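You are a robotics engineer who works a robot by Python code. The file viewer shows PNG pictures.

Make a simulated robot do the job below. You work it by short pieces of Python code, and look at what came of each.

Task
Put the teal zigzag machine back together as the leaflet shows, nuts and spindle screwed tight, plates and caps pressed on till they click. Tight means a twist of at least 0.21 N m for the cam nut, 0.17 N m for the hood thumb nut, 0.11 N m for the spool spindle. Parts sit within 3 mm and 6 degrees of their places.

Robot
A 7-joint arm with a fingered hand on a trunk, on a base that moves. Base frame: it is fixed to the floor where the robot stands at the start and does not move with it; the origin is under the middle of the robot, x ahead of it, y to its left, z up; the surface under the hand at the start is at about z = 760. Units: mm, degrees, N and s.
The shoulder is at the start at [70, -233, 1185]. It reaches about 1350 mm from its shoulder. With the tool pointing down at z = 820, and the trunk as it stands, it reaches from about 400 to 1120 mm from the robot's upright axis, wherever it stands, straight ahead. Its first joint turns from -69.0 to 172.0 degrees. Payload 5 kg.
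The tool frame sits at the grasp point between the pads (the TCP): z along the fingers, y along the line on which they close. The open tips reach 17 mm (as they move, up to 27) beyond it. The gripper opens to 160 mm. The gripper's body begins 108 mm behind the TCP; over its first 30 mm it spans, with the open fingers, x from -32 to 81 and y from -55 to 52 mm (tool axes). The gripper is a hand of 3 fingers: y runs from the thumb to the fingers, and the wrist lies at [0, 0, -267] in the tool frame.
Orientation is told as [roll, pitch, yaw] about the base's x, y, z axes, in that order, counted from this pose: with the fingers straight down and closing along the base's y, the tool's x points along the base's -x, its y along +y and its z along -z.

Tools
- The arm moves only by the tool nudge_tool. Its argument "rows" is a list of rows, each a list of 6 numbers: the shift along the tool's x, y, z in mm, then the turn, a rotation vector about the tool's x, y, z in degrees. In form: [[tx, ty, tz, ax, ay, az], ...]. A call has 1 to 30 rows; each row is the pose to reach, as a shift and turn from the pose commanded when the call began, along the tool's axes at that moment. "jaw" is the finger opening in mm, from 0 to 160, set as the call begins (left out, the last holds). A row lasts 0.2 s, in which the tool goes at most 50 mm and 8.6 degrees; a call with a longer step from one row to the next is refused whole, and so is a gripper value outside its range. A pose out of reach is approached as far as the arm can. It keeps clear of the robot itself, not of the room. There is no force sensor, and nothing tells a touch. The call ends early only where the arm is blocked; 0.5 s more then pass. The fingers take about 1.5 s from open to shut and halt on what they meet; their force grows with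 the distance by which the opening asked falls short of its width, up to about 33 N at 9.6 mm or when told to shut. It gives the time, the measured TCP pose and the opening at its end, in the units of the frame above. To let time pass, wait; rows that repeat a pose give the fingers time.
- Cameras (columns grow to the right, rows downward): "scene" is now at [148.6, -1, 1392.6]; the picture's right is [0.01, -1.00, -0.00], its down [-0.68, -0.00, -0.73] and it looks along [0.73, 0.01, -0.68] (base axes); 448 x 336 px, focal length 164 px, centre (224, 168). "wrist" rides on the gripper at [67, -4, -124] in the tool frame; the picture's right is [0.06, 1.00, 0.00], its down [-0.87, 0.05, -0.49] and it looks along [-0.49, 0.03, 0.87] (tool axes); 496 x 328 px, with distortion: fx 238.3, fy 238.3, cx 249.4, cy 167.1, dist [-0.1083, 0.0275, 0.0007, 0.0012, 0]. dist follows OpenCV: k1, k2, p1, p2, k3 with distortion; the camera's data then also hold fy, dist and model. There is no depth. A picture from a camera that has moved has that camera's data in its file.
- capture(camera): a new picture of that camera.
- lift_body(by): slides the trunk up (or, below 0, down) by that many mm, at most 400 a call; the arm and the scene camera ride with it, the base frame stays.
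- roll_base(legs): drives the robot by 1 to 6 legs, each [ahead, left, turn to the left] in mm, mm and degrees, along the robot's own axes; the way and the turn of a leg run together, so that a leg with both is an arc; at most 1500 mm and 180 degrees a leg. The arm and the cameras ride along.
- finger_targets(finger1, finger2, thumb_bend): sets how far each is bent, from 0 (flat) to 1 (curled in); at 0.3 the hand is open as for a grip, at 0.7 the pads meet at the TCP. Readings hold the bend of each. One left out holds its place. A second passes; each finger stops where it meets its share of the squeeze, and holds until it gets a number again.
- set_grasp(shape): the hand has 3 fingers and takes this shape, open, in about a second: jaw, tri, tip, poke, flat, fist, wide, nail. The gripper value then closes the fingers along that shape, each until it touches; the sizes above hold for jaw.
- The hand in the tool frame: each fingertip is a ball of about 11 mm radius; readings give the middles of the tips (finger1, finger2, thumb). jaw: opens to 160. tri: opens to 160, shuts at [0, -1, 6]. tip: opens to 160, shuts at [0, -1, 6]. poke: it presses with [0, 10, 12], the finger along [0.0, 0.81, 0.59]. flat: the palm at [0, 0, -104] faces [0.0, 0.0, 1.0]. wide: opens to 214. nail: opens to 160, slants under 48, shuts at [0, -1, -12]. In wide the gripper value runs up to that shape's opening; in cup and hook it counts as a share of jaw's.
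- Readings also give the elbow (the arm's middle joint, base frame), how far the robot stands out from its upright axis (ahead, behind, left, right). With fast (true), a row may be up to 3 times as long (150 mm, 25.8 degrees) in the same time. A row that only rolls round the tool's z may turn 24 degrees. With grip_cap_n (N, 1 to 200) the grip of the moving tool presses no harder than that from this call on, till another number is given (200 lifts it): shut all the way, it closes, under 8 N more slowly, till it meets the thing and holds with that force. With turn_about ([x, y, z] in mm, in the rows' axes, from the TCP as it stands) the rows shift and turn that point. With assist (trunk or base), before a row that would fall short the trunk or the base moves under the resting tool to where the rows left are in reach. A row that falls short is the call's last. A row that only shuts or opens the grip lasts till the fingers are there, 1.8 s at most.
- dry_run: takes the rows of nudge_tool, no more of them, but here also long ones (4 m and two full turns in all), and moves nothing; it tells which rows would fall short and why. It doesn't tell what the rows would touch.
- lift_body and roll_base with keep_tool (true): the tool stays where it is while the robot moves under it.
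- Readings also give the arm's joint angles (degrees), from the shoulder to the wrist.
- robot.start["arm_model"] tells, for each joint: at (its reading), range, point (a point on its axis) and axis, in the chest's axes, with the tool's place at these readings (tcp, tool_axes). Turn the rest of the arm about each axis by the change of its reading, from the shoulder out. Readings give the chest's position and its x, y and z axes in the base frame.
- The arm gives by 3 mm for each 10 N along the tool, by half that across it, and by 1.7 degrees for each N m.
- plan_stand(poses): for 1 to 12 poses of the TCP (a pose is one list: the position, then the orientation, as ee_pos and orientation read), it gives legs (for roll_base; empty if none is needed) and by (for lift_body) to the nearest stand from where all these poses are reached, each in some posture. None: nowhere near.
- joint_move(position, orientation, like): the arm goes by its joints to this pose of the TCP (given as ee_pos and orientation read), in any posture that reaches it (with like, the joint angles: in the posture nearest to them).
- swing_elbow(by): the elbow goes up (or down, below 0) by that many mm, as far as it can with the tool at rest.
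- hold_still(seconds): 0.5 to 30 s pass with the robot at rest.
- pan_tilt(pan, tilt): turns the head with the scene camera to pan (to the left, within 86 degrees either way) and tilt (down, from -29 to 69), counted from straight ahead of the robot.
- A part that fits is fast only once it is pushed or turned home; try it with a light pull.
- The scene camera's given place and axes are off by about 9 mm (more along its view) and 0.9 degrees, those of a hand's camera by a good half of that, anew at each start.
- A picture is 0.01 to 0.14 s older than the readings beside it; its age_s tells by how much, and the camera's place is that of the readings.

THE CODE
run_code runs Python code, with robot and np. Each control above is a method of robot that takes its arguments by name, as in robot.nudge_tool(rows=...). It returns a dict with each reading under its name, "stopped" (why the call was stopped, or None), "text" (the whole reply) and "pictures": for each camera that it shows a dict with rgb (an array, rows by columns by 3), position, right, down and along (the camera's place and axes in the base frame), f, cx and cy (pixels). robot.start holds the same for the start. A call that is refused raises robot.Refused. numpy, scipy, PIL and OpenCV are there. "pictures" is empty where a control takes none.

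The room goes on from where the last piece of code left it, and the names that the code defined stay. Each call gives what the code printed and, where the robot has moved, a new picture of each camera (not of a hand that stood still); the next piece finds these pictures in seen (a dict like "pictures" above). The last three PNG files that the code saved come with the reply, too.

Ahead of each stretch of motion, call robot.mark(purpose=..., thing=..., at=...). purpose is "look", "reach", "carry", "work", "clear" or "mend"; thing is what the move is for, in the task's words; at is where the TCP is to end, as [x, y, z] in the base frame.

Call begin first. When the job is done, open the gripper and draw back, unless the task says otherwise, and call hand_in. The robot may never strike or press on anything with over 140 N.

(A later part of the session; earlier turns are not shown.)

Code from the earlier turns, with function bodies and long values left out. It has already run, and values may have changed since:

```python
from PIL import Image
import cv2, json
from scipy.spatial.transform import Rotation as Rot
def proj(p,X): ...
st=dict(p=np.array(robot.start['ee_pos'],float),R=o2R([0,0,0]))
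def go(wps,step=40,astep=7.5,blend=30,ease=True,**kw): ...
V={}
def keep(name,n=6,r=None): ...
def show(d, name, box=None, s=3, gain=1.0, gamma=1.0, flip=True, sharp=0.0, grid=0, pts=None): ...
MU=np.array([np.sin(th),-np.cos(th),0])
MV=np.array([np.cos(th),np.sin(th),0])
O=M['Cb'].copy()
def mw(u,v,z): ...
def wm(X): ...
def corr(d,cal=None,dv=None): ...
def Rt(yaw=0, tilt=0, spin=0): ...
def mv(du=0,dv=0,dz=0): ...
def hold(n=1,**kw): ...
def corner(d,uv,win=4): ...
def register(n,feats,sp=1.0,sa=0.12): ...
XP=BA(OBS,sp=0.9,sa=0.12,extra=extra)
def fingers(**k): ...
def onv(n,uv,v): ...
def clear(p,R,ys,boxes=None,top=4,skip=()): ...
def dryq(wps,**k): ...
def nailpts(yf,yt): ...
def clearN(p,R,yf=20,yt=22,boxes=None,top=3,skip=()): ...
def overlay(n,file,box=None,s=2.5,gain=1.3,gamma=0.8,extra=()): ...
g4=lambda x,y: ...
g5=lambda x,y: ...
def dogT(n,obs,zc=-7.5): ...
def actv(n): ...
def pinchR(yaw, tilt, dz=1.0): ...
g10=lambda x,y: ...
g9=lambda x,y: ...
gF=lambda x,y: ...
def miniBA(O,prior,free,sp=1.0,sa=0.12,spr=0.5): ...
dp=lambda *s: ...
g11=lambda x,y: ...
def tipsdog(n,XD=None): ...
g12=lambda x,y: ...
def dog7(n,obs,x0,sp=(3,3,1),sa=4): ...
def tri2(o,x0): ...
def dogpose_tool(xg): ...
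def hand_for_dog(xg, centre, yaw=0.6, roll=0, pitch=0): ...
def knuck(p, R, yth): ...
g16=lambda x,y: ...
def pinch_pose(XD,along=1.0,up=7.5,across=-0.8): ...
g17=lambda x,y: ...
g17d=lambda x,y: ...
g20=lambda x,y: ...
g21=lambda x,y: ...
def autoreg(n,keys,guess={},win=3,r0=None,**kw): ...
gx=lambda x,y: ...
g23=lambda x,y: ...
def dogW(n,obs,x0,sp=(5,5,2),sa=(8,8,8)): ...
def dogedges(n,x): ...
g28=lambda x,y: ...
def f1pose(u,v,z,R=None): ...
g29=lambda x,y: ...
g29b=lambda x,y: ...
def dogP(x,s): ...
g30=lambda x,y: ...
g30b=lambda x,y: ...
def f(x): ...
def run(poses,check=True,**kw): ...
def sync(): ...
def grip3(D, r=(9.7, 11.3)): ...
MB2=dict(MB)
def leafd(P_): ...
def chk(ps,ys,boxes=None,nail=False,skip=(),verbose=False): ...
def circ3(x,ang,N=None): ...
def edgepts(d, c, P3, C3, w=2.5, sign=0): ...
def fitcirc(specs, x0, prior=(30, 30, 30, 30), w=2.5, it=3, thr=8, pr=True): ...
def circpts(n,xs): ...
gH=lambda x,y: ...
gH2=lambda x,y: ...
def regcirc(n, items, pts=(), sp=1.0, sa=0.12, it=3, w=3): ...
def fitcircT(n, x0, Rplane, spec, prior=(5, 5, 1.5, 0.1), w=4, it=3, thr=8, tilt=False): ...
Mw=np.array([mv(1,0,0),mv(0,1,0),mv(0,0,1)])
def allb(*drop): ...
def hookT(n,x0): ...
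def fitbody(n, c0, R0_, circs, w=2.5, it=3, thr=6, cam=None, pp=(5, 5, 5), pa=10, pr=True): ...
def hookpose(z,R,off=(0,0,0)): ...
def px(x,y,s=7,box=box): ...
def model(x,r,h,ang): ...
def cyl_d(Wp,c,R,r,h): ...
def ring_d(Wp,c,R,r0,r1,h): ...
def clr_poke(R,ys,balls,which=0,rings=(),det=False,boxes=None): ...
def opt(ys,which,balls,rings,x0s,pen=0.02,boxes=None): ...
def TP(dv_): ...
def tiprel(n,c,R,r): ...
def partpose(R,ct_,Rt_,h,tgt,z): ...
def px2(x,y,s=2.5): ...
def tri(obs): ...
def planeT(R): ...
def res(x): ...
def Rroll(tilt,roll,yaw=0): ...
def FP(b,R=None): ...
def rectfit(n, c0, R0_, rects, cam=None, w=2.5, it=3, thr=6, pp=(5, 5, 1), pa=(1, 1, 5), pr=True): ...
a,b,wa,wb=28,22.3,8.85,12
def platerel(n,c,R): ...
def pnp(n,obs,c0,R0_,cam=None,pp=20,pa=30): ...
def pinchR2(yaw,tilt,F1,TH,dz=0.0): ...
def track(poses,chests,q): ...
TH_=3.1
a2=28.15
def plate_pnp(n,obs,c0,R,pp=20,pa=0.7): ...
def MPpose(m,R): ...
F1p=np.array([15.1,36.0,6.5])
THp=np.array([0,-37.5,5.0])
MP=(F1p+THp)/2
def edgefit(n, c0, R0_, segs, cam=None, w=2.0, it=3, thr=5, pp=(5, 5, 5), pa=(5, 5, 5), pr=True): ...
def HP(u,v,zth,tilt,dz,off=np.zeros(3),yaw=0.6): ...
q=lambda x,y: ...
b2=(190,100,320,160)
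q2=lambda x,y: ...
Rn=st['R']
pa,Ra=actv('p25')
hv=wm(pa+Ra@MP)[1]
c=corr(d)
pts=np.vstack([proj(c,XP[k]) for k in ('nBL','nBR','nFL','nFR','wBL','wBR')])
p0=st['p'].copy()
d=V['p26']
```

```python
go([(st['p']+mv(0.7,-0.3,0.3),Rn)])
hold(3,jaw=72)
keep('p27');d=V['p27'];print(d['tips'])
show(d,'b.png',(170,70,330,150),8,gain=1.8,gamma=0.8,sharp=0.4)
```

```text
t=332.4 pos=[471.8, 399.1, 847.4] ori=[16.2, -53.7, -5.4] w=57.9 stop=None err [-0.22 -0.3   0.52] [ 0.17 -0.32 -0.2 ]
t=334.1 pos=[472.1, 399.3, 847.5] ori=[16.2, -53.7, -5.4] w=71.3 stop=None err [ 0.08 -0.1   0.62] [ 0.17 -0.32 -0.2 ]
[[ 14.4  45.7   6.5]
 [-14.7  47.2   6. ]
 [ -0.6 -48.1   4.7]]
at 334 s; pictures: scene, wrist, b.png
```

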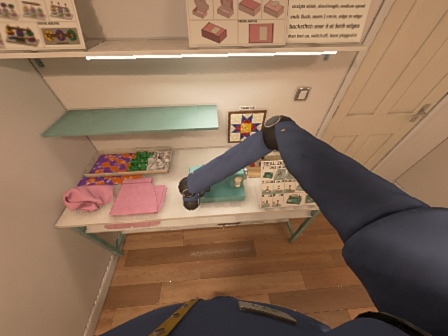

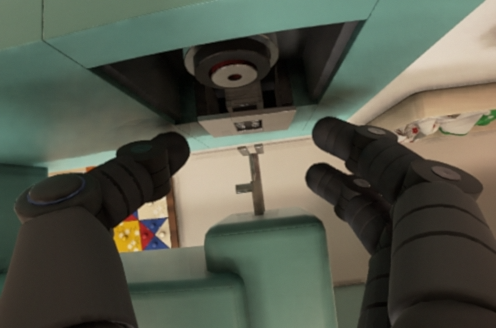

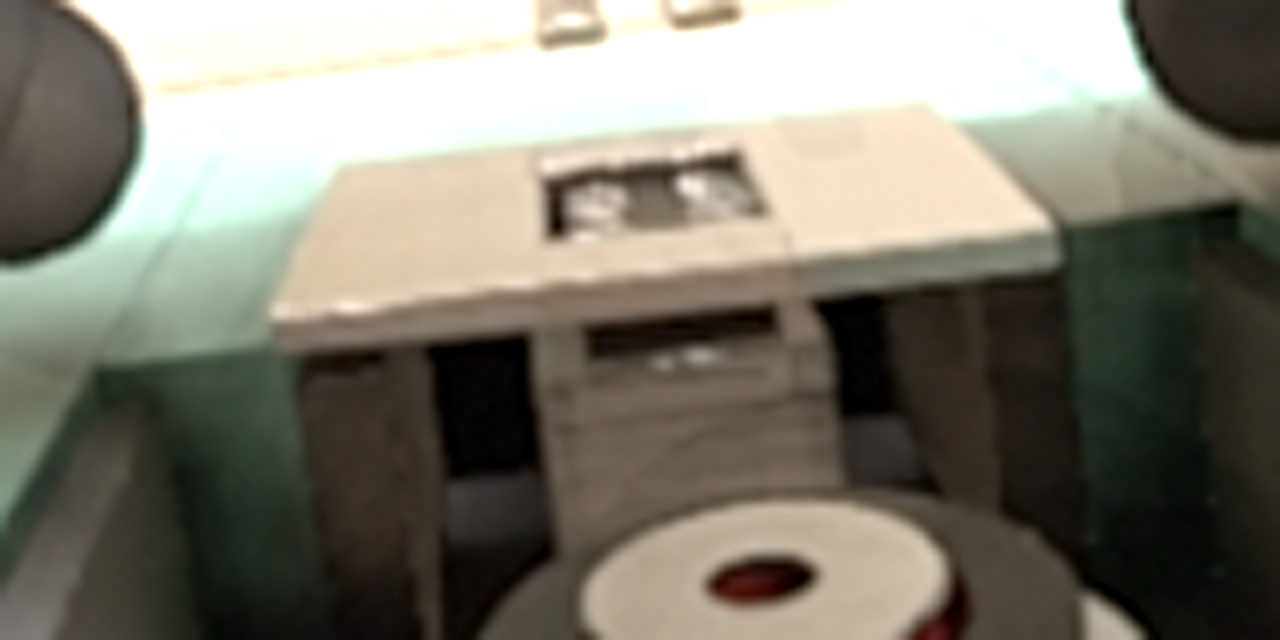

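```python
b3=(170,70,330,150);q3=lambda x,y:px(x,y,8,b3)
register('p27',[(XP['wBL'],q3(97,371)),(XP['wBR'],q3(1238,203)),(XP['wFR'],corner(d,(87,68),3)),(XP['wFL'],corner(d,(367,20),3)),(XP['nFR'],q3(1060,228)),(XP['seamR'],corner(d,(41,40),3))],sp=2,sa=0.3)
c=corr(d);pa,Ra=actv('p27');print('act',wm(pa).round(2),'cmd',wm(st['p']).round(2),'meas',wm(d['meas'][0]).round(2))
obs=[((-a2,-b,0),q3(270,320)),((a2,-b,0),q3(1057,232)),((-a2,b,0),q3(340,168)),((a2,b,0),q3(930,105)),((-a2,-b,-TH_),q3(277,354)),((a2,-b,-TH_),q3(1060,268)),((-wa,wb,0),q3(541,158)),((wa,-wb,0),q3(770,213)),((-wa,-wb,0),q3(550,240))]
cP,RPl=pnp('p27',obs,mw(-99.5,2,823),Mw.T,cam=c)
print(wm(cP).round(1),Rot.from_matrix(Mw@RPl).as_euler('xyz',degrees=True).round(1))
for x_,y_ in ((-a2,-b),(a2,-b),(-a2,b),(a2,b)): print(wm(cP+RPl@np.array([x_,y_,0])).round(1))
pts=np.vstack([proj(c,XP[k]) for k in ('nBL','nBR','nFL','nFR','wBL','wBR')])
show(d,'b.png',(190,95,305,145),11,gain=1.2,gamma=0.9,sharp=0.4,pts=pts)
```

```text
p27 dv [-0.52 -1.49 -0.63  0.03 -0.45 -0.14] res [ 0.6  0.2 -0.5  0.2 -0.5  0.4 -0.1 -0.1 -0.1 -0.3  0.6 -0.2]
act [-97.89 -15.98 846.93] cmd [-98.23 -16.68 846.88] meas [-98.12 -16.62 847.5 ]
p27 [-0.38 -0.42  0.34 -0.18  1.47 -1.57] res [-0.2  0.9  0.1  0.6  0.3  0.4 -0.1  0.3  0.  -0.1  0.1 -0.1 -0.2 -1.5 -0.5 -0.8  0.8 -0.6]
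[-99.2   1.5 823.3] [-0.2  1.5 -1.6]
[-127.9  -20.   824.1]
[-71.7 -21.5 822.7]
[-126.7   24.6  824. ]
[-70.4  23.  822.5]
at 334 s; pictures: b.png
```

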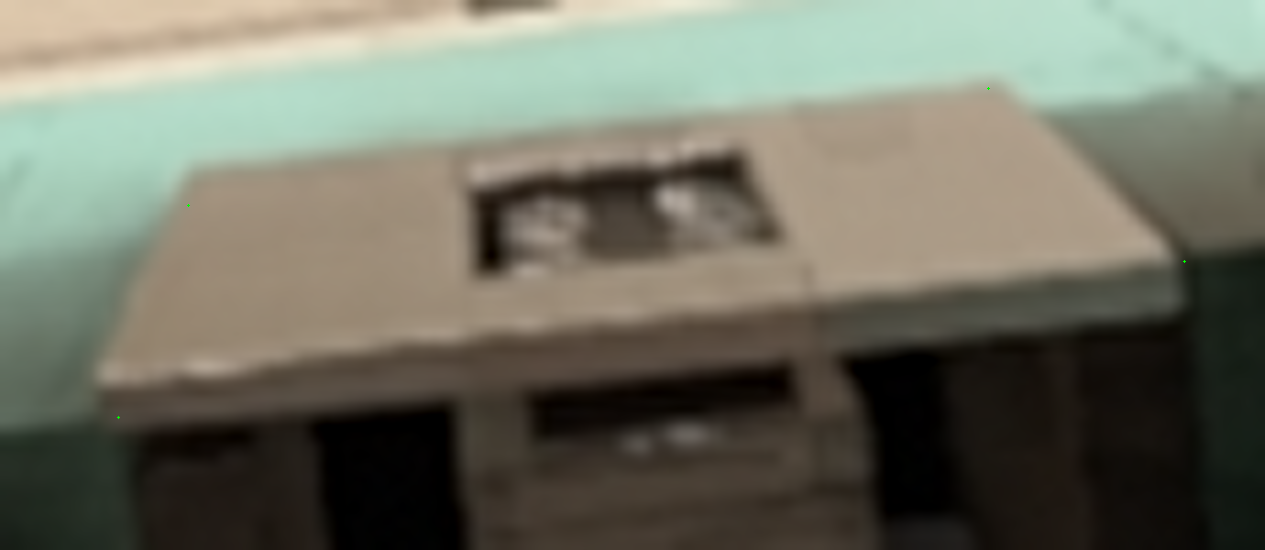

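```python
F1q=np.array([15,22.5,6.]);THq=np.array([0,-22.5,5.])
def PP(u,v,zf,tilt,dz,off=np.zeros(3)):
    # first finger's middle at (u,v,zf); thumb dz higher
    R=pinchR2(0.0,tilt,F1q,THq,dz);return (mw(u,v,zf)+off-R@F1q,R)
for args in [(-121,-14,842,50,5),(-121,-12,835,50,5),(-122,0,833,50,2.3),(-122,-4,833,45,2.3)]:
    p,R=PP(*args);print(args,wm(p+R@THq).round(1),clear(p,R,(22.5,68,-22.5),boxes=MB2,top=7))
print(dryq([PP(-121,-14,842,50,5),PP(-121,-12,835,50,5),PP(-122,0,833,50,2.3)]))
```

```text
(-121, -14, 842, 50, 5) [-73.8 -14.  847. ] [(4.5, 'foot', 'f10'), (5.9, 'head', 'th1'), (9.1, 'clamp', 'th0'), (11.0, 'bedNL', 'f10'), (12.4, 'ledNL', 'f10'), (13.5, 'needle', 'f10'), (13.6, 'bedNR', 'th0')]
(-121, -12, 835, 50, 5) [-73.8 -12.  840. ] [(3.8, 'foot', 'f10'), (4.5, 'bedNL', 'f10'), (5.4, 'ledNL', 'f10'), (6.6, 'bedNR', 'th0'), (8.9, 'ledNR', 'th0'), (10.7, 'dogin', 'f10'), (11.1, 'head', 'th1')]
(-122, 0, 833, 50, 2.3) [-74.6  -0.  835.3] [(2.2, 'bedNR', 'th0'), (2.3, 'bedNL', 'f10'), (3.4, 'ledNL', 'f10'), (3.6, 'head', 'f22'), (4.1, 'foot', 'th0'), (4.2, 'ledNR', 'th0'), (9.5, 'dogin', 'f10')]
(-122, -4, 833, 45, 2.3) [-74.6  -4.  835.3] [(1.6, 'head', 'f22'), (2.2, 'bedNR', 'th0'), (2.3, 'bedNL', 'f10'), (3.4, 'ledNL', 'f10'), (4.1, 'foot', 'th0'), (4.2, 'ledNR', 'th0'), (9.5, 'dogin', 'f10')]
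ok
at 334 s; pictures: scene, wrist
```

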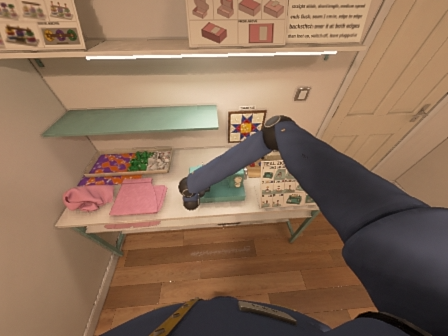

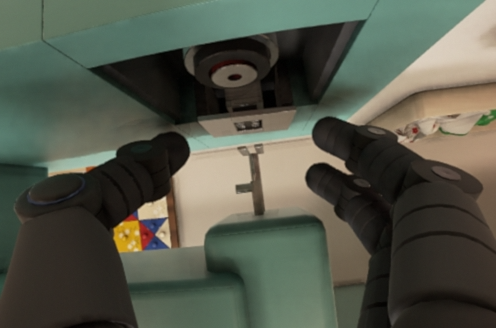

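```python
robot.mark(purpose='work',thing='needle plate',at=list(PP(-120,-5,833,52,2.3)[0]))
F1q=np.array([15,20.5,6.]);THq=np.array([0,-20.5,5.]);OFF=st['p']-pa;print(Mw@OFF)
p,R=PP(-121.5,-19,843,52,5,OFF);print(clear(p,R,(46,47,-48),boxes=MB2),clear(p,R,(20.5,73,-20.5),boxes=MB2))
go([(p,R)],step=6,astep=4)
fingers(finger1=0.652,finger2=0.38,thumb_bend=0.655)
keep('p28');d=V['p28'];show(d,'b.png',(170,70,330,170),8,gain=1.5,gamma=0.8,sharp=0.4)
```

```text
[-0.34 -0.7  -0.05]
[(0.6, 'head', 'f20'), (8.8, 'bedR', 'th0'), (9.8, 'bedNR', 'th0'), (11.6, 'ledR', 'th0')] [(7.0, 'foot', 'th0'), (9.0, 'head', 'th1'), (11.3, 'clamp', 'th0'), (11.8, 'bedNL', 'f10')]
t=335.2 pos=[470.1, 398.5, 855.3] ori=[15.9, -50.4, -9.8] w=71.2 stop=None err [ 1.   -0.41  0.7 ] [ 0.03 -0.19 -0.32]
t=336.1 pos=[470.8, 399.6, 854.6] ori=[16.1, -50.3, -9.7] w=30.8 stop=None [0.65, 0.38, 0.65] [[15.6, 20.5, 5.7], [-15.3, 74.7, 6.0], [0.5, -22.0, 5.0]]
at 336 s; pictures: scene, wrist, b.png
```

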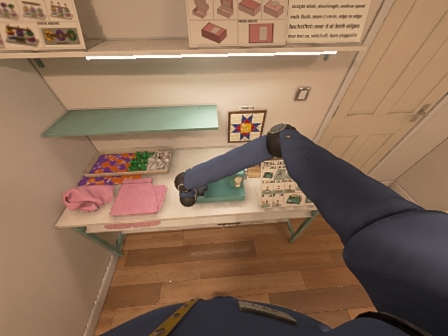

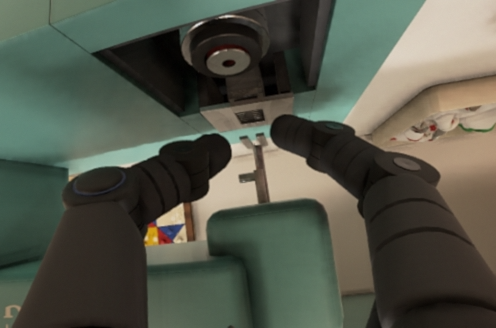

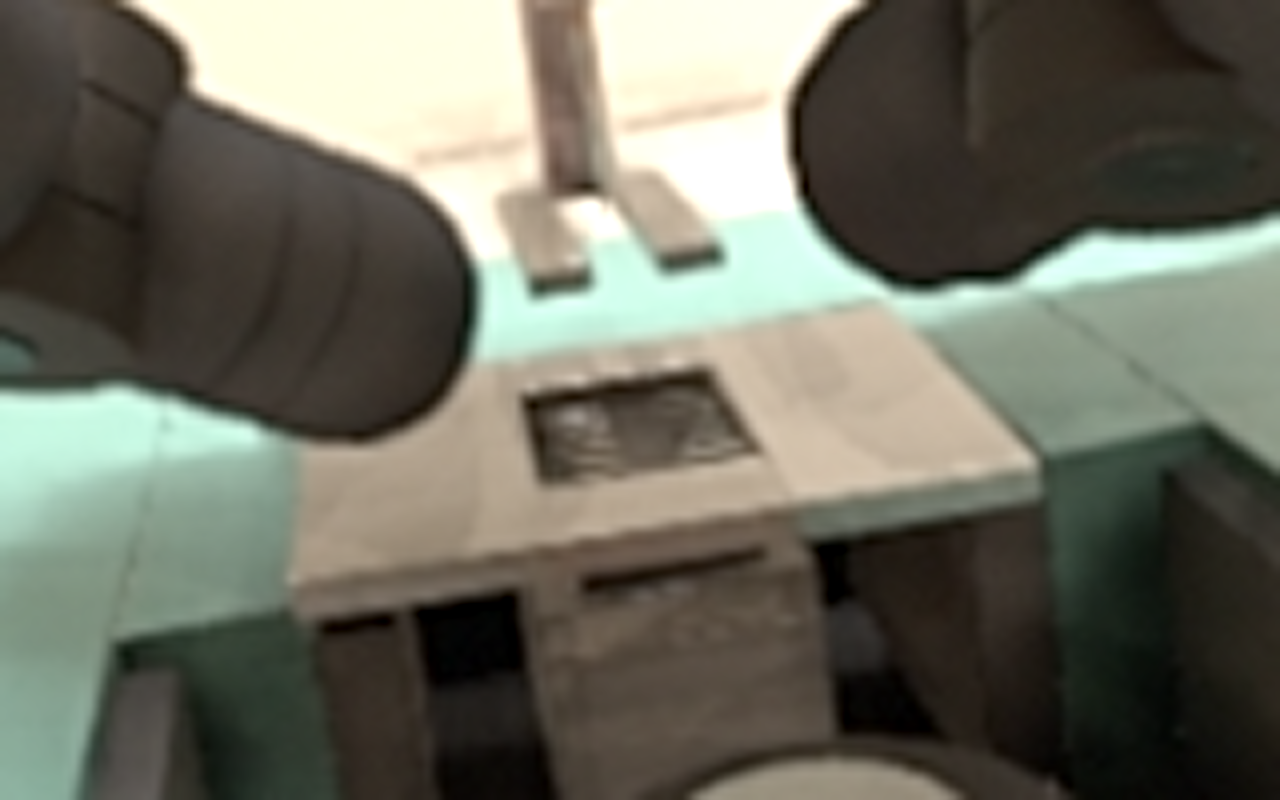

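```python
run([PP(u,v,z,52,5,OFF) for u,v,z in [(-121.5,-15,840),(-121.5,-12.5,837),(-121.5,-12,835),(-120.5,-11.4,834.6),(-119.4,-10.7,834.4),(-118.6,-10.2,834.2)]])
keep('p29');d=V['p29'];print(d['tips']);b4=(170,60,330,160);show(d,'b.png',b4,8,gain=1.5,gamma=0.8,sharp=0.4)
```

```text
t=337.8 pos=[478.3, 398.7, 847.3] ori=[16.4, -50.3, -10.0] w=30.9 stop=None err [-0.04  0.42  1.5 ] [ 0.36 -0.14 -0.14]
[[ 14.9  20.8   7.4]
 [-14.8  74.6   7.1]
 [  0.5 -22.    5. ]]
at 338 s; pictures: scene, wrist, b.png
```

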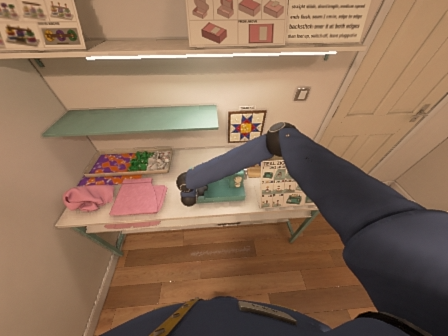

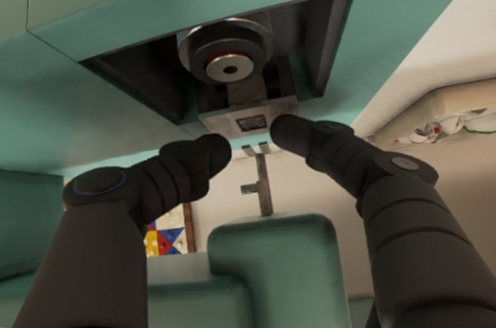

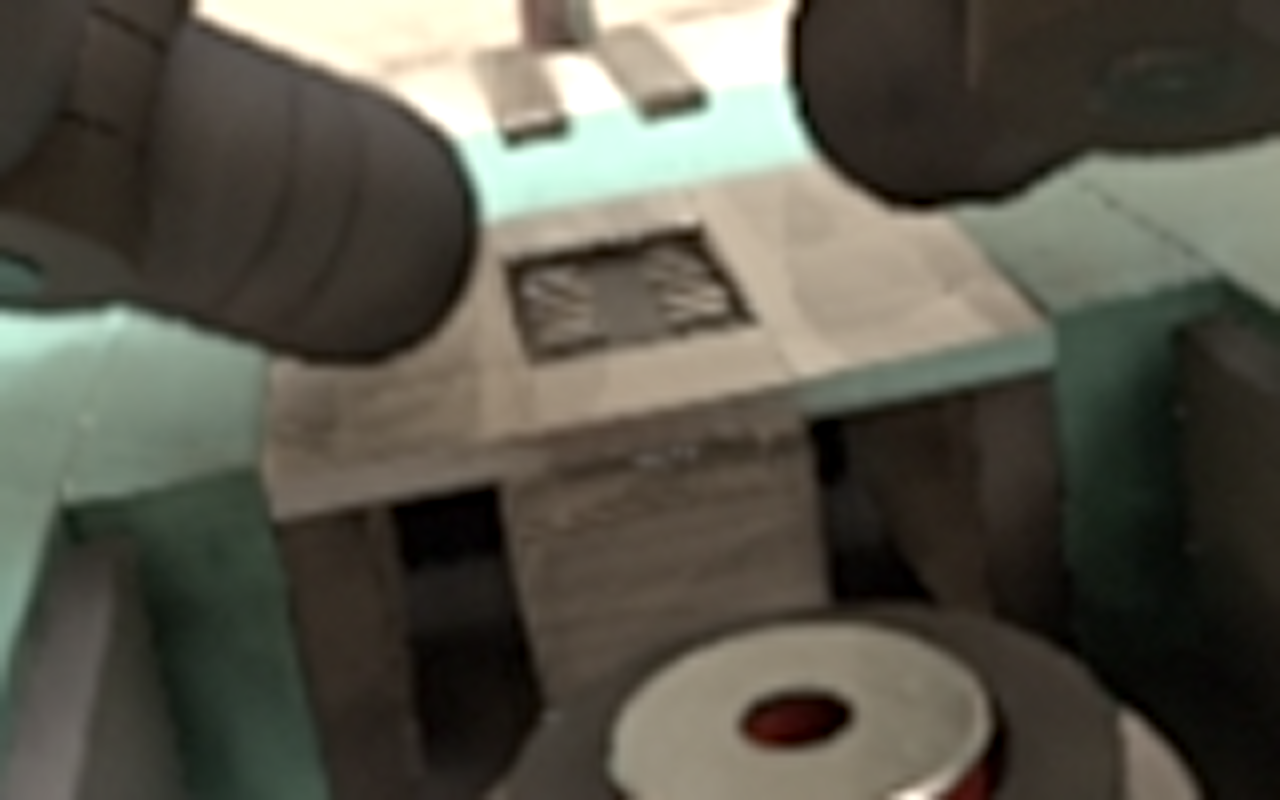

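```python
q4=lambda x,y:px(x,y,8,b4)
register('p29',[(XP['wBL'],q4(60,507)),(XP['wBR'],q4(1222,278)),(XP['wFR'],corner(d,(79,62),3)),(XP['nFL'],q4(262,465)),(XP['nFR'],q4(1052,318)),(XP['seamR'],corner(d,(27,32),3))],sp=2,sa=0.3)
pa,Ra=actv('p29');print('act',wm(pa).round(2),'cmd',wm(st['p']).round(2),'tips',[wm(pa+Ra@t).round(1).tolist() for t in (F1q,THq)])
print('front bottom',onv('p29',q4(274,521),-19.8).round(1),onv('p29',q4(1053,366),-19.4).round(1),'front top',onv('p29',q4(264,478),-19.8).round(1),onv('p29',q4(1050,328),-19.4).round(1))
ps=[PP(-119.3,-9,836.5,52,3.2,OFF),PP(-120.3,-6,836.2,52,2,OFF)]+[PP(-120.3,-6+0.35*k,835-k,52,2,OFF) for k in (1.5,3.5,5.5,7.5)]
chk(ps[:3],(20.5,74,-21.5),boxes=MB2)
```

```text
p29 dv [ 0.21 -0.28 -1.07 -0.07 -0.61 -0.11] res [-0.2  0.2  0.  -0.  -0.2  0.8 -0.2 -0.4  0.8  0.4  0.1 -0.7]
act [-95.41 -11.97 847.09] cmd [-95.58 -10.83 845.8 ] tips [[-118.8, -11.8, 835.5], [-75.4, -12.0, 840.4]]
front bottom [-127.2  -19.8  817.8] [-70.5 -19.4 817.7] front top [-127.3  -19.8  821. ] [-70.5 -19.4 820.6]
3 rows [(1.8, 'foot', 'f10', 0), (2.6, 'bedNR', 'th0', 2), (3.4, 'bedNL', 'f10', 2), (3.9, 'ledNL', 'f10', 2), (4.2, 'ledNR', 'th0', 2), (6.9, 'head', 'f11', 1), (8.7, 'dogin', 'th0', 2)]
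at 338 s; pictures: none, as the robot has not moved
```

```python
ps=[PP(-119.8,-9.5,835.6,52,3.2,OFF),PP(-120.3,-8,834.2,52,2,OFF),PP(-120.3,-6,833.4,52,2,OFF)]+[PP(-120.3,-6+0.35*k,833.4-k,52,2,OFF) for k in (2,4,6,7.5)]
run(ps)
keep('p30');d=V['p30'];print(d['tips']);show(d,'b.png',b4,8,gain=1.5,gamma=0.8,sharp=0.4)
```

```text
t=339.7 pos=[483.6, 399.5, 843.9] ori=[22.0, -49.0, -14.6] w=28.8 stop=None err [-1.1  -1.38  8.03] [ 0.32 -0.47 -0.5 ]
[[ 15.5  20.3   6.8]
 [-14.8  74.6   7.1]
 [  0.2 -21.    5.6]]
at 340 s; pictures: scene, wrist, b.png
```

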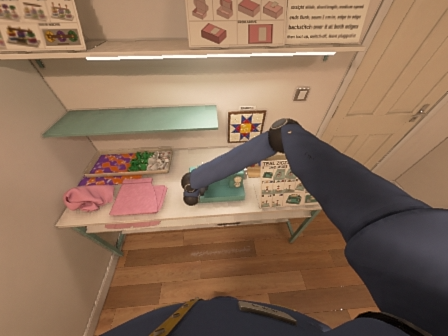

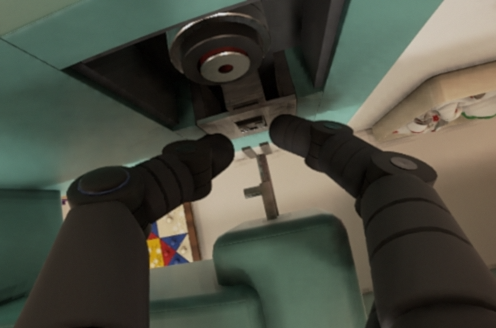

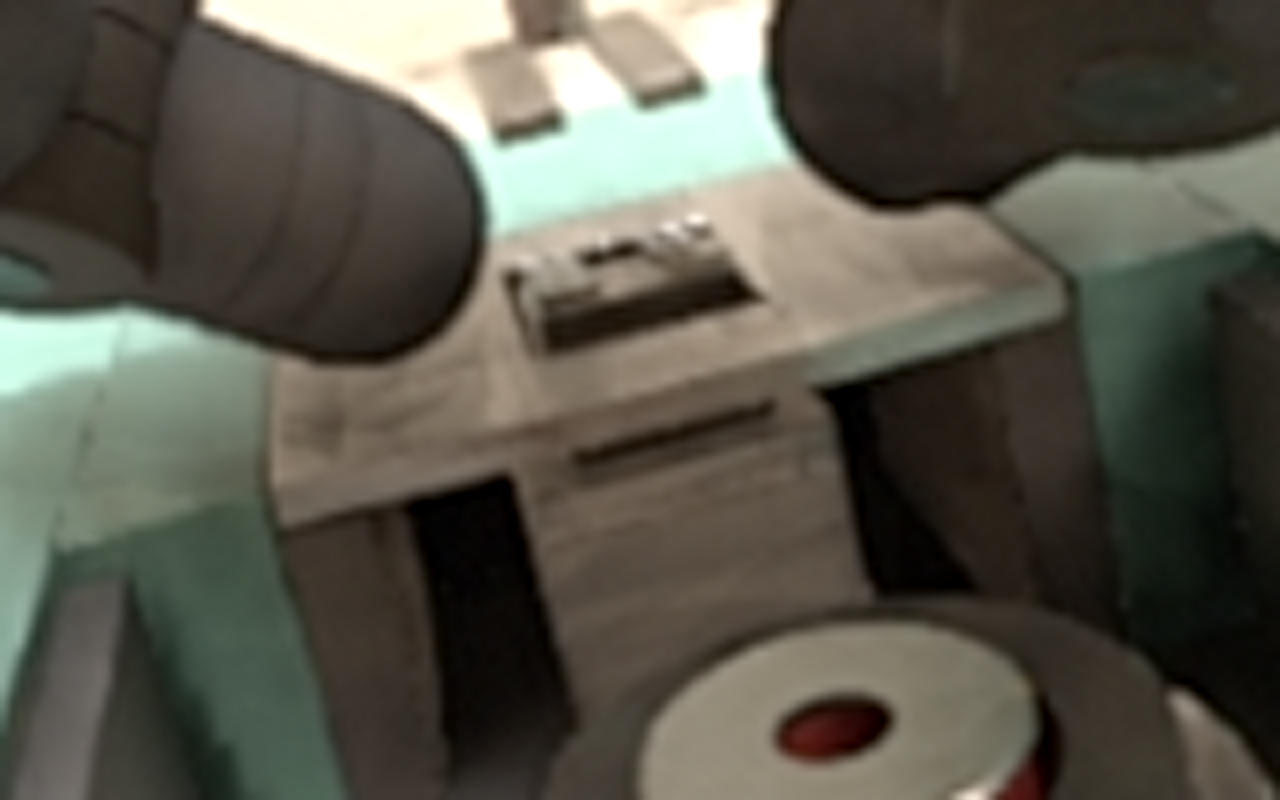

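```python
show(d,'a.png',(225,105,280,145),22,gain=1.7,gamma=0.8,sharp=0.4)
ps=[PP(-120.3,-5,831,52,2,OFF),PP(-120.3,-6,836,52,2,OFF),PP(-120.5,-12,842,50,2,OFF)]
run(ps)
keep('p31');d=V['p31'];show(d,'b.png',b4,8,gain=1.5,gamma=0.8,sharp=0.4)
```

```text
t=340.8 pos=[477.7, 398.9, 852.1] ori=[20.5, -46.9, -13.1] w=30.0 stop=None err [ 1.11 -0.12  0.14] [ 0.33 -0.13 -0.04]
at 341 s; pictures: scene, wrist, a.png, b.png
```

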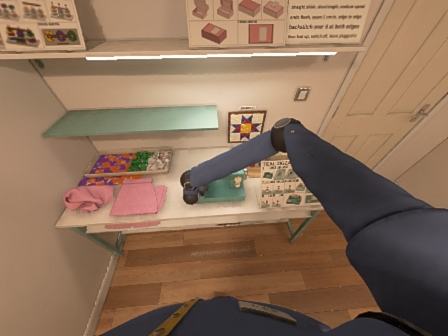

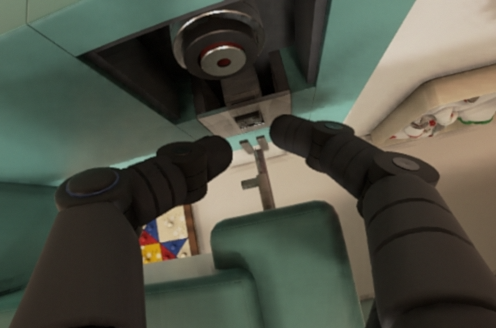

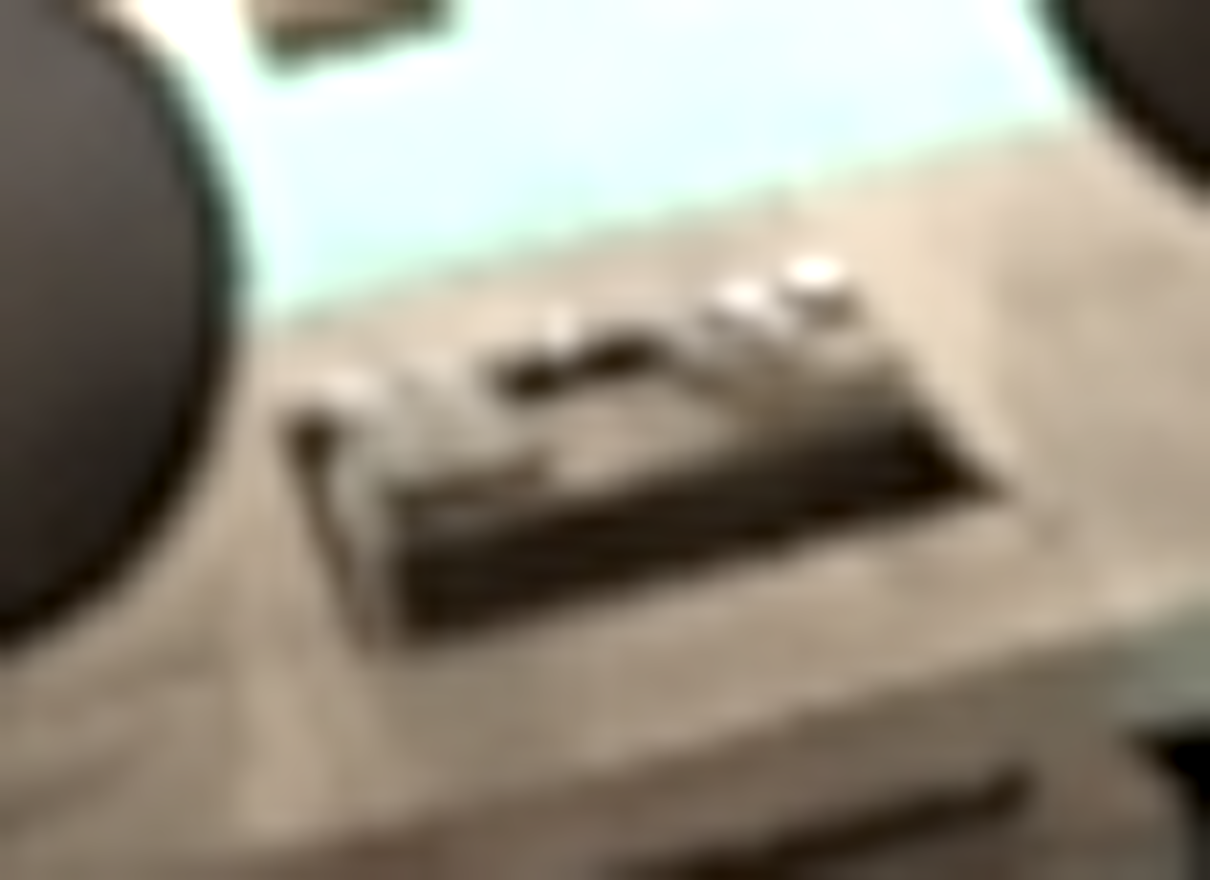

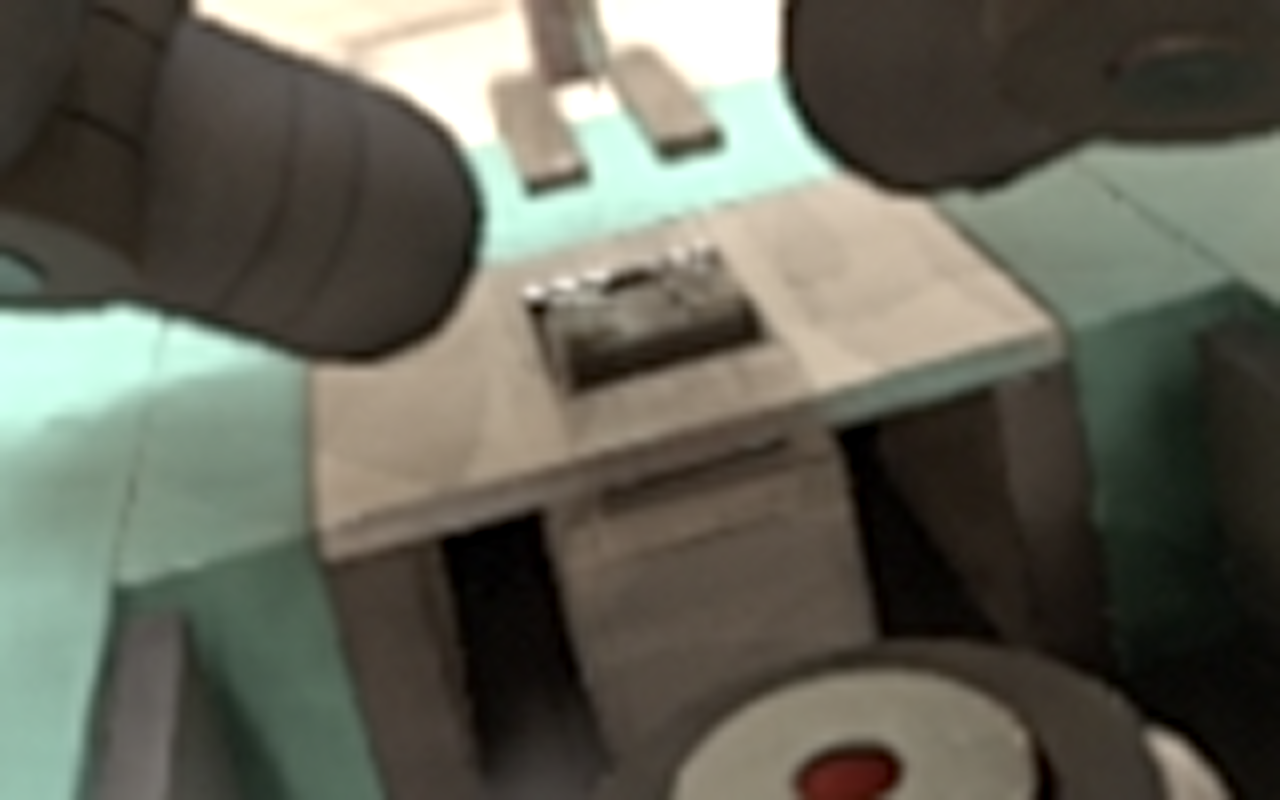

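```python
register('p31',[(XP['wBL'],q4(116,587)),(XP['wBR'],q4(1240,280)),(XP['wFR'],corner(d,(77,56),3)),(XP['nFL'],q4(316,535)),(XP['nFR'],q4(1064,332)),(XP['seamR'],corner(d,(27,23),3))],sp=2,sa=0.3)
def front_view(n,v0,half=(20,12),res=0.04,cu=-99,cz=822,gain=1.8):
    d=V[n];a_=d['f32'];a_=a_+0.6*(a_-cv2.GaussianBlur(a_,(0,0),1.0))
    us=np.arange(-half[0],half[0],res)+cu;zs=np.arange(half[1],-half[1],-res)+cz;U,Z=np.meshgrid(us,zs)
    X=O+U[...,None]*MU+v0*MV+Z[...,None]*np.array([0,0,1.])
    uv=proj(corr(d),X.reshape(-1,3)).reshape(U.shape+(2,)).astype(np.float32)
    im=np.ascontiguousarray((255*np.clip(cv2.remap(a_,uv[...,0],uv[...,1],cv2.INTER_CUBIC)*gain/255,0,1)**0.8).astype(np.uint8))
    for z in np.arange(np.ceil(zs[-1]/2)*2,zs[0],2):
        y=int((zs[0]-z)/res);cv2.putText(im,'%g'%z,(0,y+4),0,0.45,(255,255,0),1)
        for u in np.arange(np.ceil(us[0]/2)*2,us[-1],2): cv2.circle(im,(int((u-us[0])/res),y),1,(0,255,0),-1)
    cp=wm(corr(d)['position']);print(n,'cam',cp.round(1),'slope dz/dv',((cp[2]-cz)/(v0-cp[1])).round(3))
    return im
ims=[front_view(n,-8.5,half=(18,13),res=0.055,cz=823) for n in ('p25','p27','p29','p31')]
Image.fromarray(np.vstack([np.hstack(ims[:2]),np.hstack(ims[2:])])).save('a.png')
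```

```text
p31 dv [ 0.99 -0.81 -1.25  0.05 -0.04 -0.08] res [ 0.   0.  -0.1 -0.  -1.1 -0.8  0.6 -0.1 -0.6  0.4  0.5  0.3]
p25 cam [-107.8 -154.1  863.1] slope dz/dv 0.275
p27 cam [-107.5 -152.2  863.9] slope dz/dv 0.285
p29 cam [-114.7 -146.   871.4] slope dz/dv 0.352
p31 cam [-113.1 -144.7  881.7] slope dz/dv 0.431
at 341 s; pictures: a.png
```

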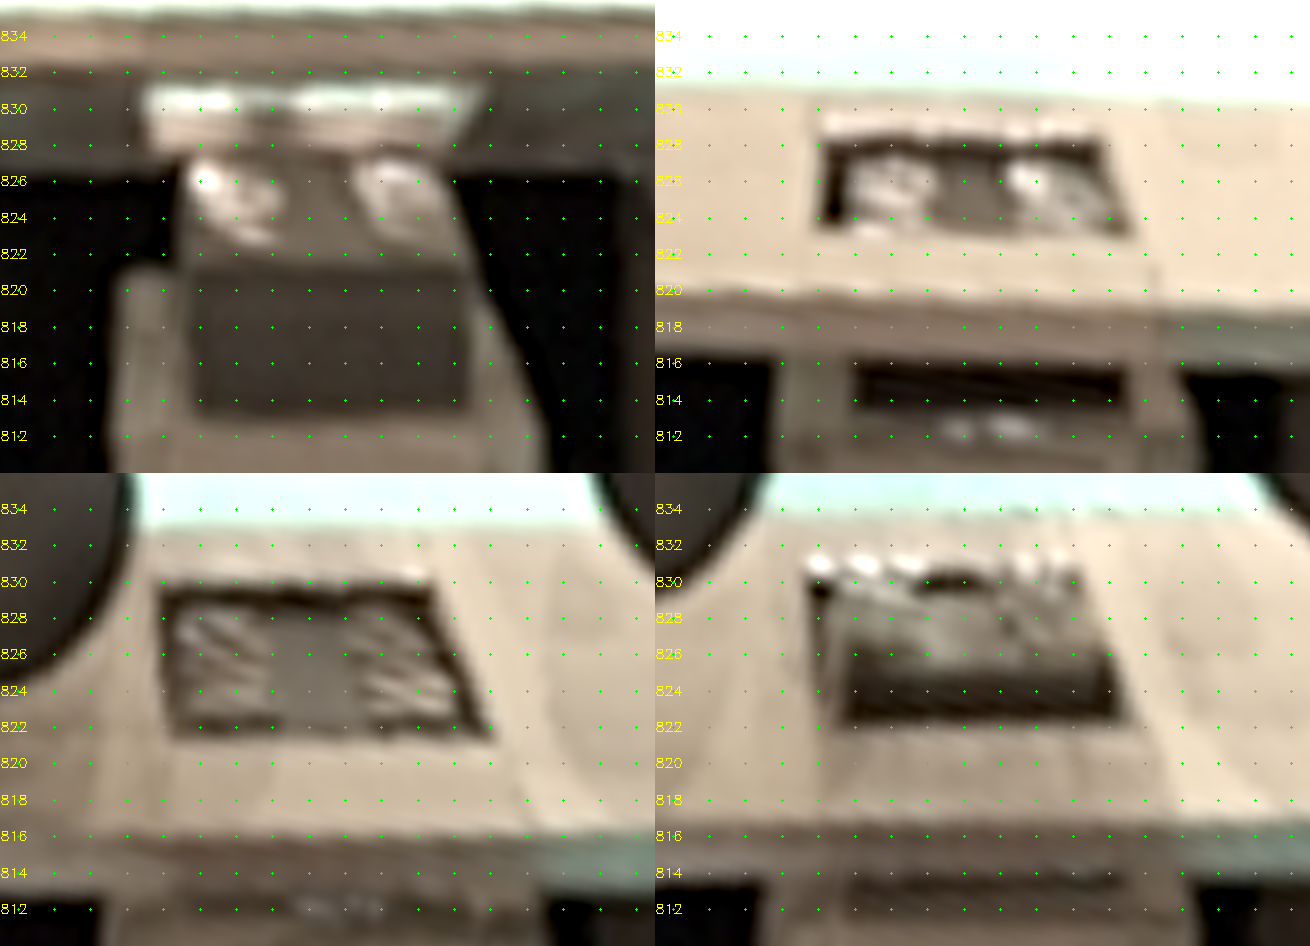

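```python
F1n=np.array([15.2,20.5,6.3])
def NP(u,v,z,R,off=np.zeros(3)): return (mw(u,v,z)+off-R@F1n,R)
for tilt,spin in ((66,0),(72,0),(72,10),(72,20),(76,10),(76,20),(76,-10)):
    R=Rt(0,tilt,spin);p,_=NP(-99.3,-16,834,R)
    print(tilt,spin,[(Mw@R@np.array([s_*7.8,0,12.4])).round(1).tolist() for s_ in (1,-1)],clear(p,R,(20.5,74,-21.5),boxes=allb('foot'),top=4),dryq([NP(-104,-26,838,R),NP(-99.3,-16,834,R)]))
print('thumb dz',[(Mw@Rt(0,72,s_)@(THq-F1n)).round(1) for s_ in (-10,0,10)])
print('foot',onv('p31',q4(526,193),-8.3).round(1),onv('p31',q4(586,178),-8.3).round(1),onv('p31',q4(663,158),-8.3).round(1),onv('p31',q4(722,145),-8.3).round(1))
print('foot v', [ (n,onv(n,uv,v_).round(1).tolist()) for v_ in (-8.3,-6) for n,uv in (('p31',q4(526,193)),('p29',q4(505,147)),('p25',q2(590,138)))])
```

```text
66 0 [[0.0, 8.2, -12.2], [0.0, 14.5, 2.1]] [(6.2, 'dogin', 'f10'), (7.2, 'needle', 'f10'), (10.8, 'head', 'f21'), (12.3, 'ledNL', 'f10')] ok
72 0 [[-0.0, 9.4, -11.3], [-0.0, 14.2, 3.6]] [(6.2, 'dogin', 'f10'), (7.2, 'needle', 'f10'), (11.6, 'ledNL', 'f10'), (12.3, 'head', 'f21')] ok
72 10 [[1.4, 9.4, -11.1], [-1.4, 14.2, 3.5]] [(6.2, 'dogin', 'f10'), (7.2, 'needle', 'f10'), (9.1, 'head', 'th1'), (10.3, 'ledNL', 'f10')] ok
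72 20 [[2.7, 9.5, -10.8], [-2.7, 14.1, 3.1]] [(0.1, 'head', 'th1'), (6.2, 'dogin', 'f10'), (7.2, 'needle', 'f10'), (7.6, 'arm', 'th1')] ok
76 10 [[1.4, 10.2, -10.5], [-1.4, 13.9, 4.5]] [(6.2, 'dogin', 'f10'), (7.2, 'needle', 'f10'), (9.2, 'bedL', 'f12'), (9.5, 'hookin', 'f11')] ok
76 20 [[2.7, 10.3, -10.1], [-2.7, 13.8, 4.1]] [(1.4, 'head', 'th0'), (5.0, 'bedL', 'f12'), (5.0, 'ledL', 'f12'), (6.2, 'dogin', 'f10')] ok
76 -10 [[-1.4, 10.2, -10.5], [1.4, 13.9, 4.5]] [(5.0, 'head', 'f20'), (6.2, 'dogin', 'f10'), (7.2, 'needle', 'f10'), (8.0, 'bedNR', 'th0')] ok
thumb dz [array([43. ,  1.2,  7.9]), array([41. ,  3.5, 14.9]), array([37.7,  5.6, 21.4])]
foot [-106.8   -8.3  838.5] [-102.2   -8.3  838.5] [-96.2  -8.3 838.6] [-91.6  -8.3 838.5]
foot v [('p31', [-106.8, -8.3, 838.5]), ('p29', [-106.9, -8.3, 838.3]), ('p25', [-106.6, -8.3, 838.7]), ('p31', [-106.7, -6.0, 837.8]), ('p29', [-106.8, -6.0, 837.8]), ('p25', [-106.6, -6.0, 838.3])]
at 341 s; pictures: scene, wrist
```

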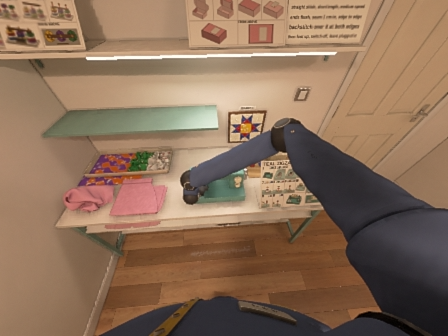

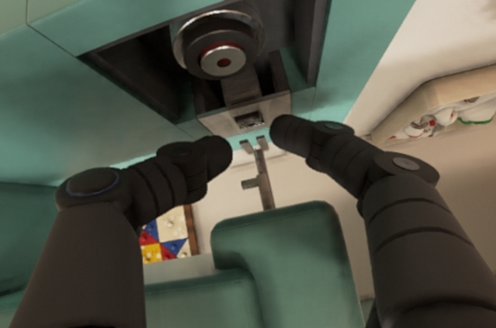

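```python
import time, inspect
show(V['p31'],'a.png',None,2.5,gain=1.3,gamma=0.8)
show(V['p30'],'b.png',None,2.5,gain=1.3,gamma=0.8)
```

```text
at 341 s; pictures: a.png, b.png
```

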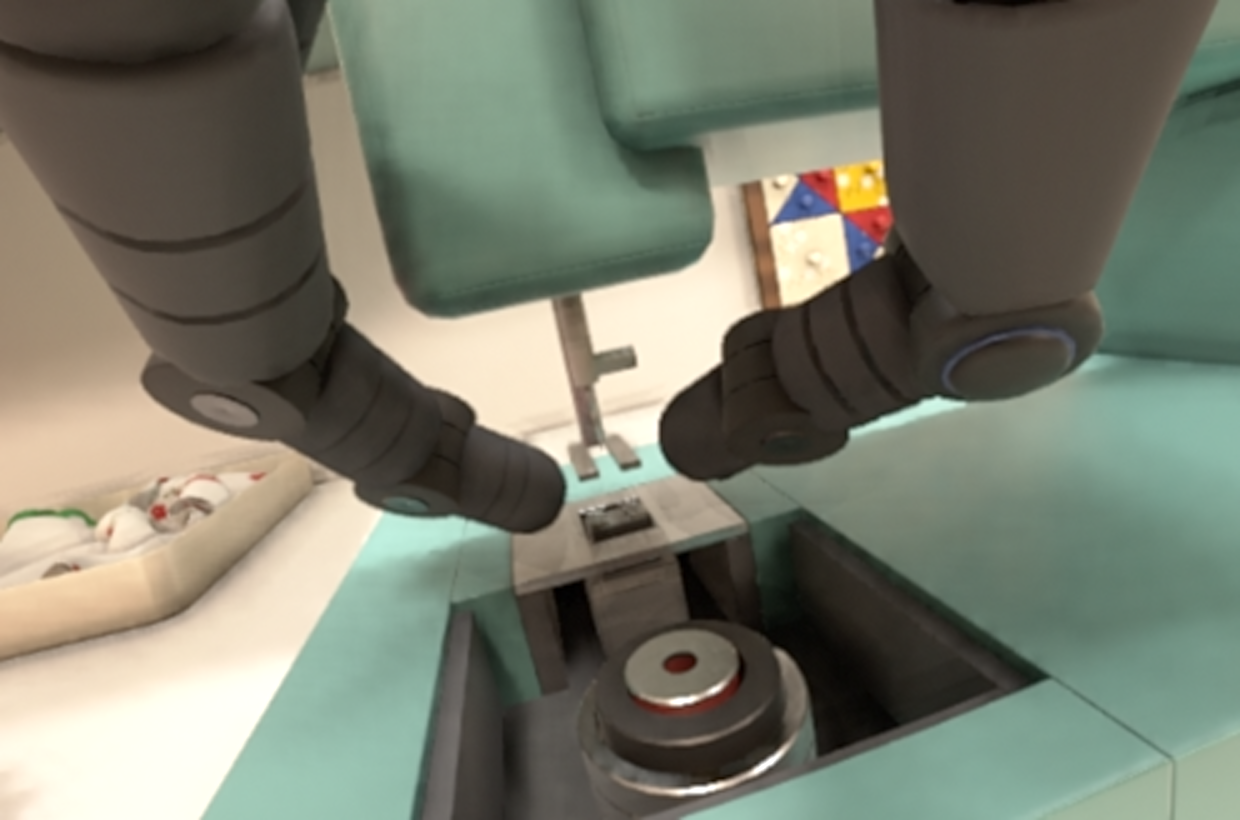

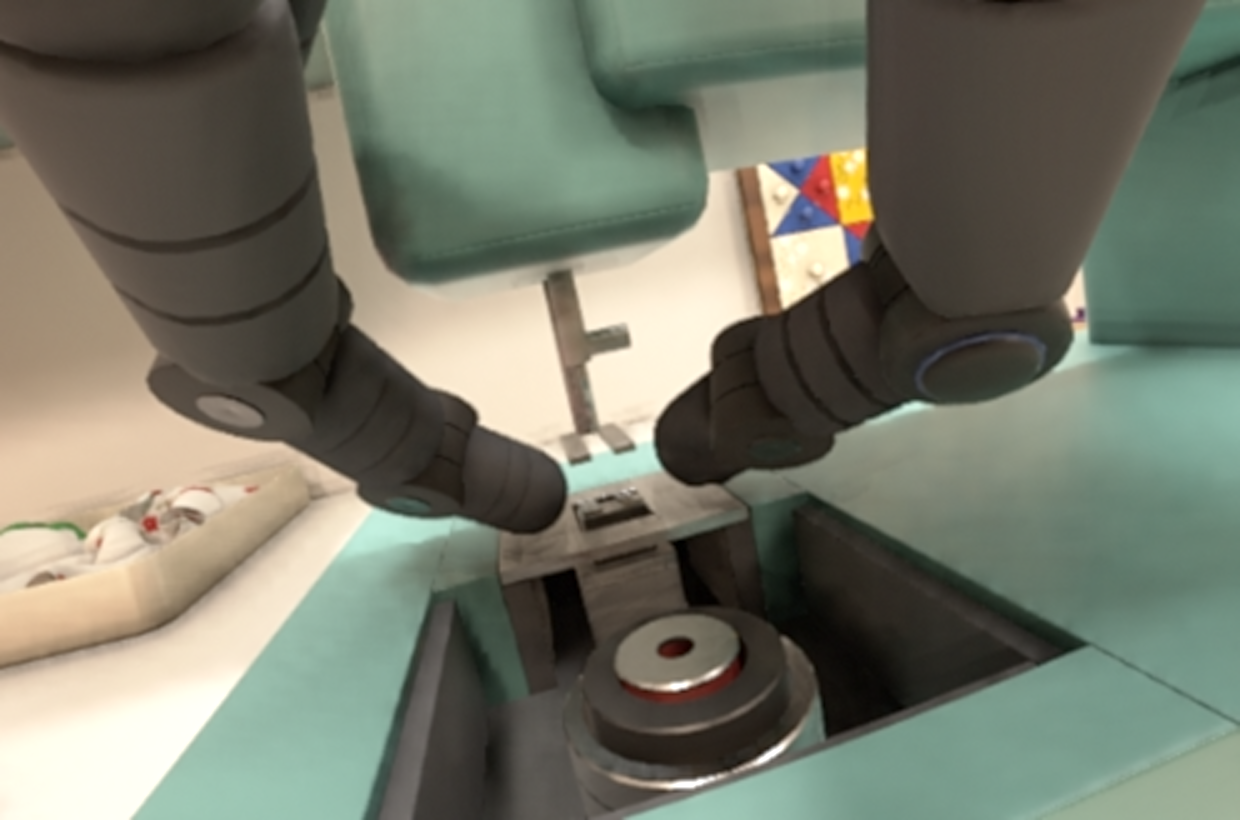

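```python
show(V['p31'],'a.png',(200,80,300,160),11,gain=1.3,gamma=0.8,sharp=0.8)
print({k:(np.array(v[0]).tolist(),np.array(v[1]).tolist()) for k,v in MB2.items()})
for sp in (0,5,10):
  for tl in (72,76):
    R=Rt(0,tl,sp)
    p,_=NP(-99.3,-16,832.3,R,mv(-0.3,-0.7,0))
    print(sp,tl,clear(p,R,(20.5,74,21.5),MB2,top=5))
```

```text
{'head': ([-134.0, -29.5, 880.0], [-66, 35, 956]), 'arm': ([-89, -42, 903], [192, 47, 956]), 'foot': ([-107.7, -8.5, 837.3], [-90.6, 22.0, 839.5]), 'needle': ([-102, 0, 840], [-96, 22, 880]), 'bedL': ([-174.0, -105.5, 760.0], [-141.0, 71.5, 821.9]), 'bedR': ([-56.7, -105.5, 760.0], [196.0, 71.5, 821.9]), 'bedF': ([-141.0, -105.5, 760.0], [-56.7, -90.8, 821.9]), 'bedNL': ([-141.0, -20.4, 760.0], [-127.5, 71.5, 821.9]), 'bedNR': ([-71.0, -20.4, 760.0], [-56.7, 71.5, 821.9]), 'bedB': ([-128.0, 25.5, 760.0], [-71.0, 71.5, 821.9]), 'ledL': ([-141, -91, 760], [-135.7, -20.0, 819.5]), 'ledR': ([-62, -91, 760], [-56.0, -20.0, 819.5]), 'ledF': ([-141, -91, 760], [-56.0, -86.0, 819.5]), 'ledNL': ([-128.0, -20.4, 760.0], [-120.7, 26.0, 819.5]), 'ledNR': ([-77.6, -20.4, 760.0], [-71.0, 26.0, 819.4]), 'floor': ([-141, -91, 760], [-56, 26, 792]), 'socket': ([-110.8, -11.0, 792.0], [-87.5, 19.2, 812.4]), 'table': ([-900, -178, 700], [720, 425, 760]), 'col': ([108, -62, 820], [192, 47, 956]), 'clamp': ([-103, 0, 858], [-85, 7, 866]), 'ledB': ([-127.0, 20.2, 760.0], [-71.0, 26.0, 819.6]), 'dogin': ([-106.5, -7.0, 808.0], [-90.8, 14.0, 821.0]), 'stud1': ([-54, -2, 950], [-46, 6, 1023]), 'stud2': ([68, 0, 950], [76, 8, 1023]), 'post': ([-5, -4, 950], [9, 10, 1002]), 'sp': ([138, -2, 950], [150, 10, 985]), 'wheel': ([192, -50, 860], [225, 50, 960]), 'board': ([253, 80, 700], [684, 391, 766]), 'frame': ([131, 420, 810], [406, 440, 1090]), 'wall': ([-900, 437, 700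], [900, 500, 2000]), 'shelf': ([-900, 197, 1095], [55, 440, 1120])}
0 72 [(-0.4, 'foot', 'f10'), (5.3, 'dogin', 'f10'), (8.5, 'needle', 'f10'), (10.3, 'ledNL', 'f10'), (11.0, 'socket', 'f10')]
0 76 [(-0.3, 'foot', 'f10'), (5.3, 'dogin', 'f10'), (8.5, 'needle', 'f10'), (9.8, 'ledNL', 'f10'), (11.0, 'socket', 'f10')]
5 72 [(-0.4, 'foot', 'f10'), (5.3, 'dogin', 'f10'), (8.5, 'needle', 'f10'), (9.7, 'ledNL', 'f10'), (11.0, 'socket', 'f10')]
5 76 [(-0.3, 'foot', 'f10'), (5.3, 'dogin', 'f10'), (8.5, 'needle', 'f10'), (9.2, 'ledNL', 'f10'), (10.0, 'bedL', 'f12')]
10 72 [(-0.4, 'foot', 'f10'), (5.3, 'dogin', 'f10'), (8.5, 'needle', 'f10'), (9.2, 'ledNL', 'f10'), (10.2, 'head', 'th1')]
10 76 [(-0.3, 'foot', 'f10'), (5.3, 'dogin', 'f10'), (7.5, 'bedL', 'f12'), (8.4, 'ledL', 'f12'), (8.5, 'ledNL', 'f10')]
at 341 s; pictures: a.png
```

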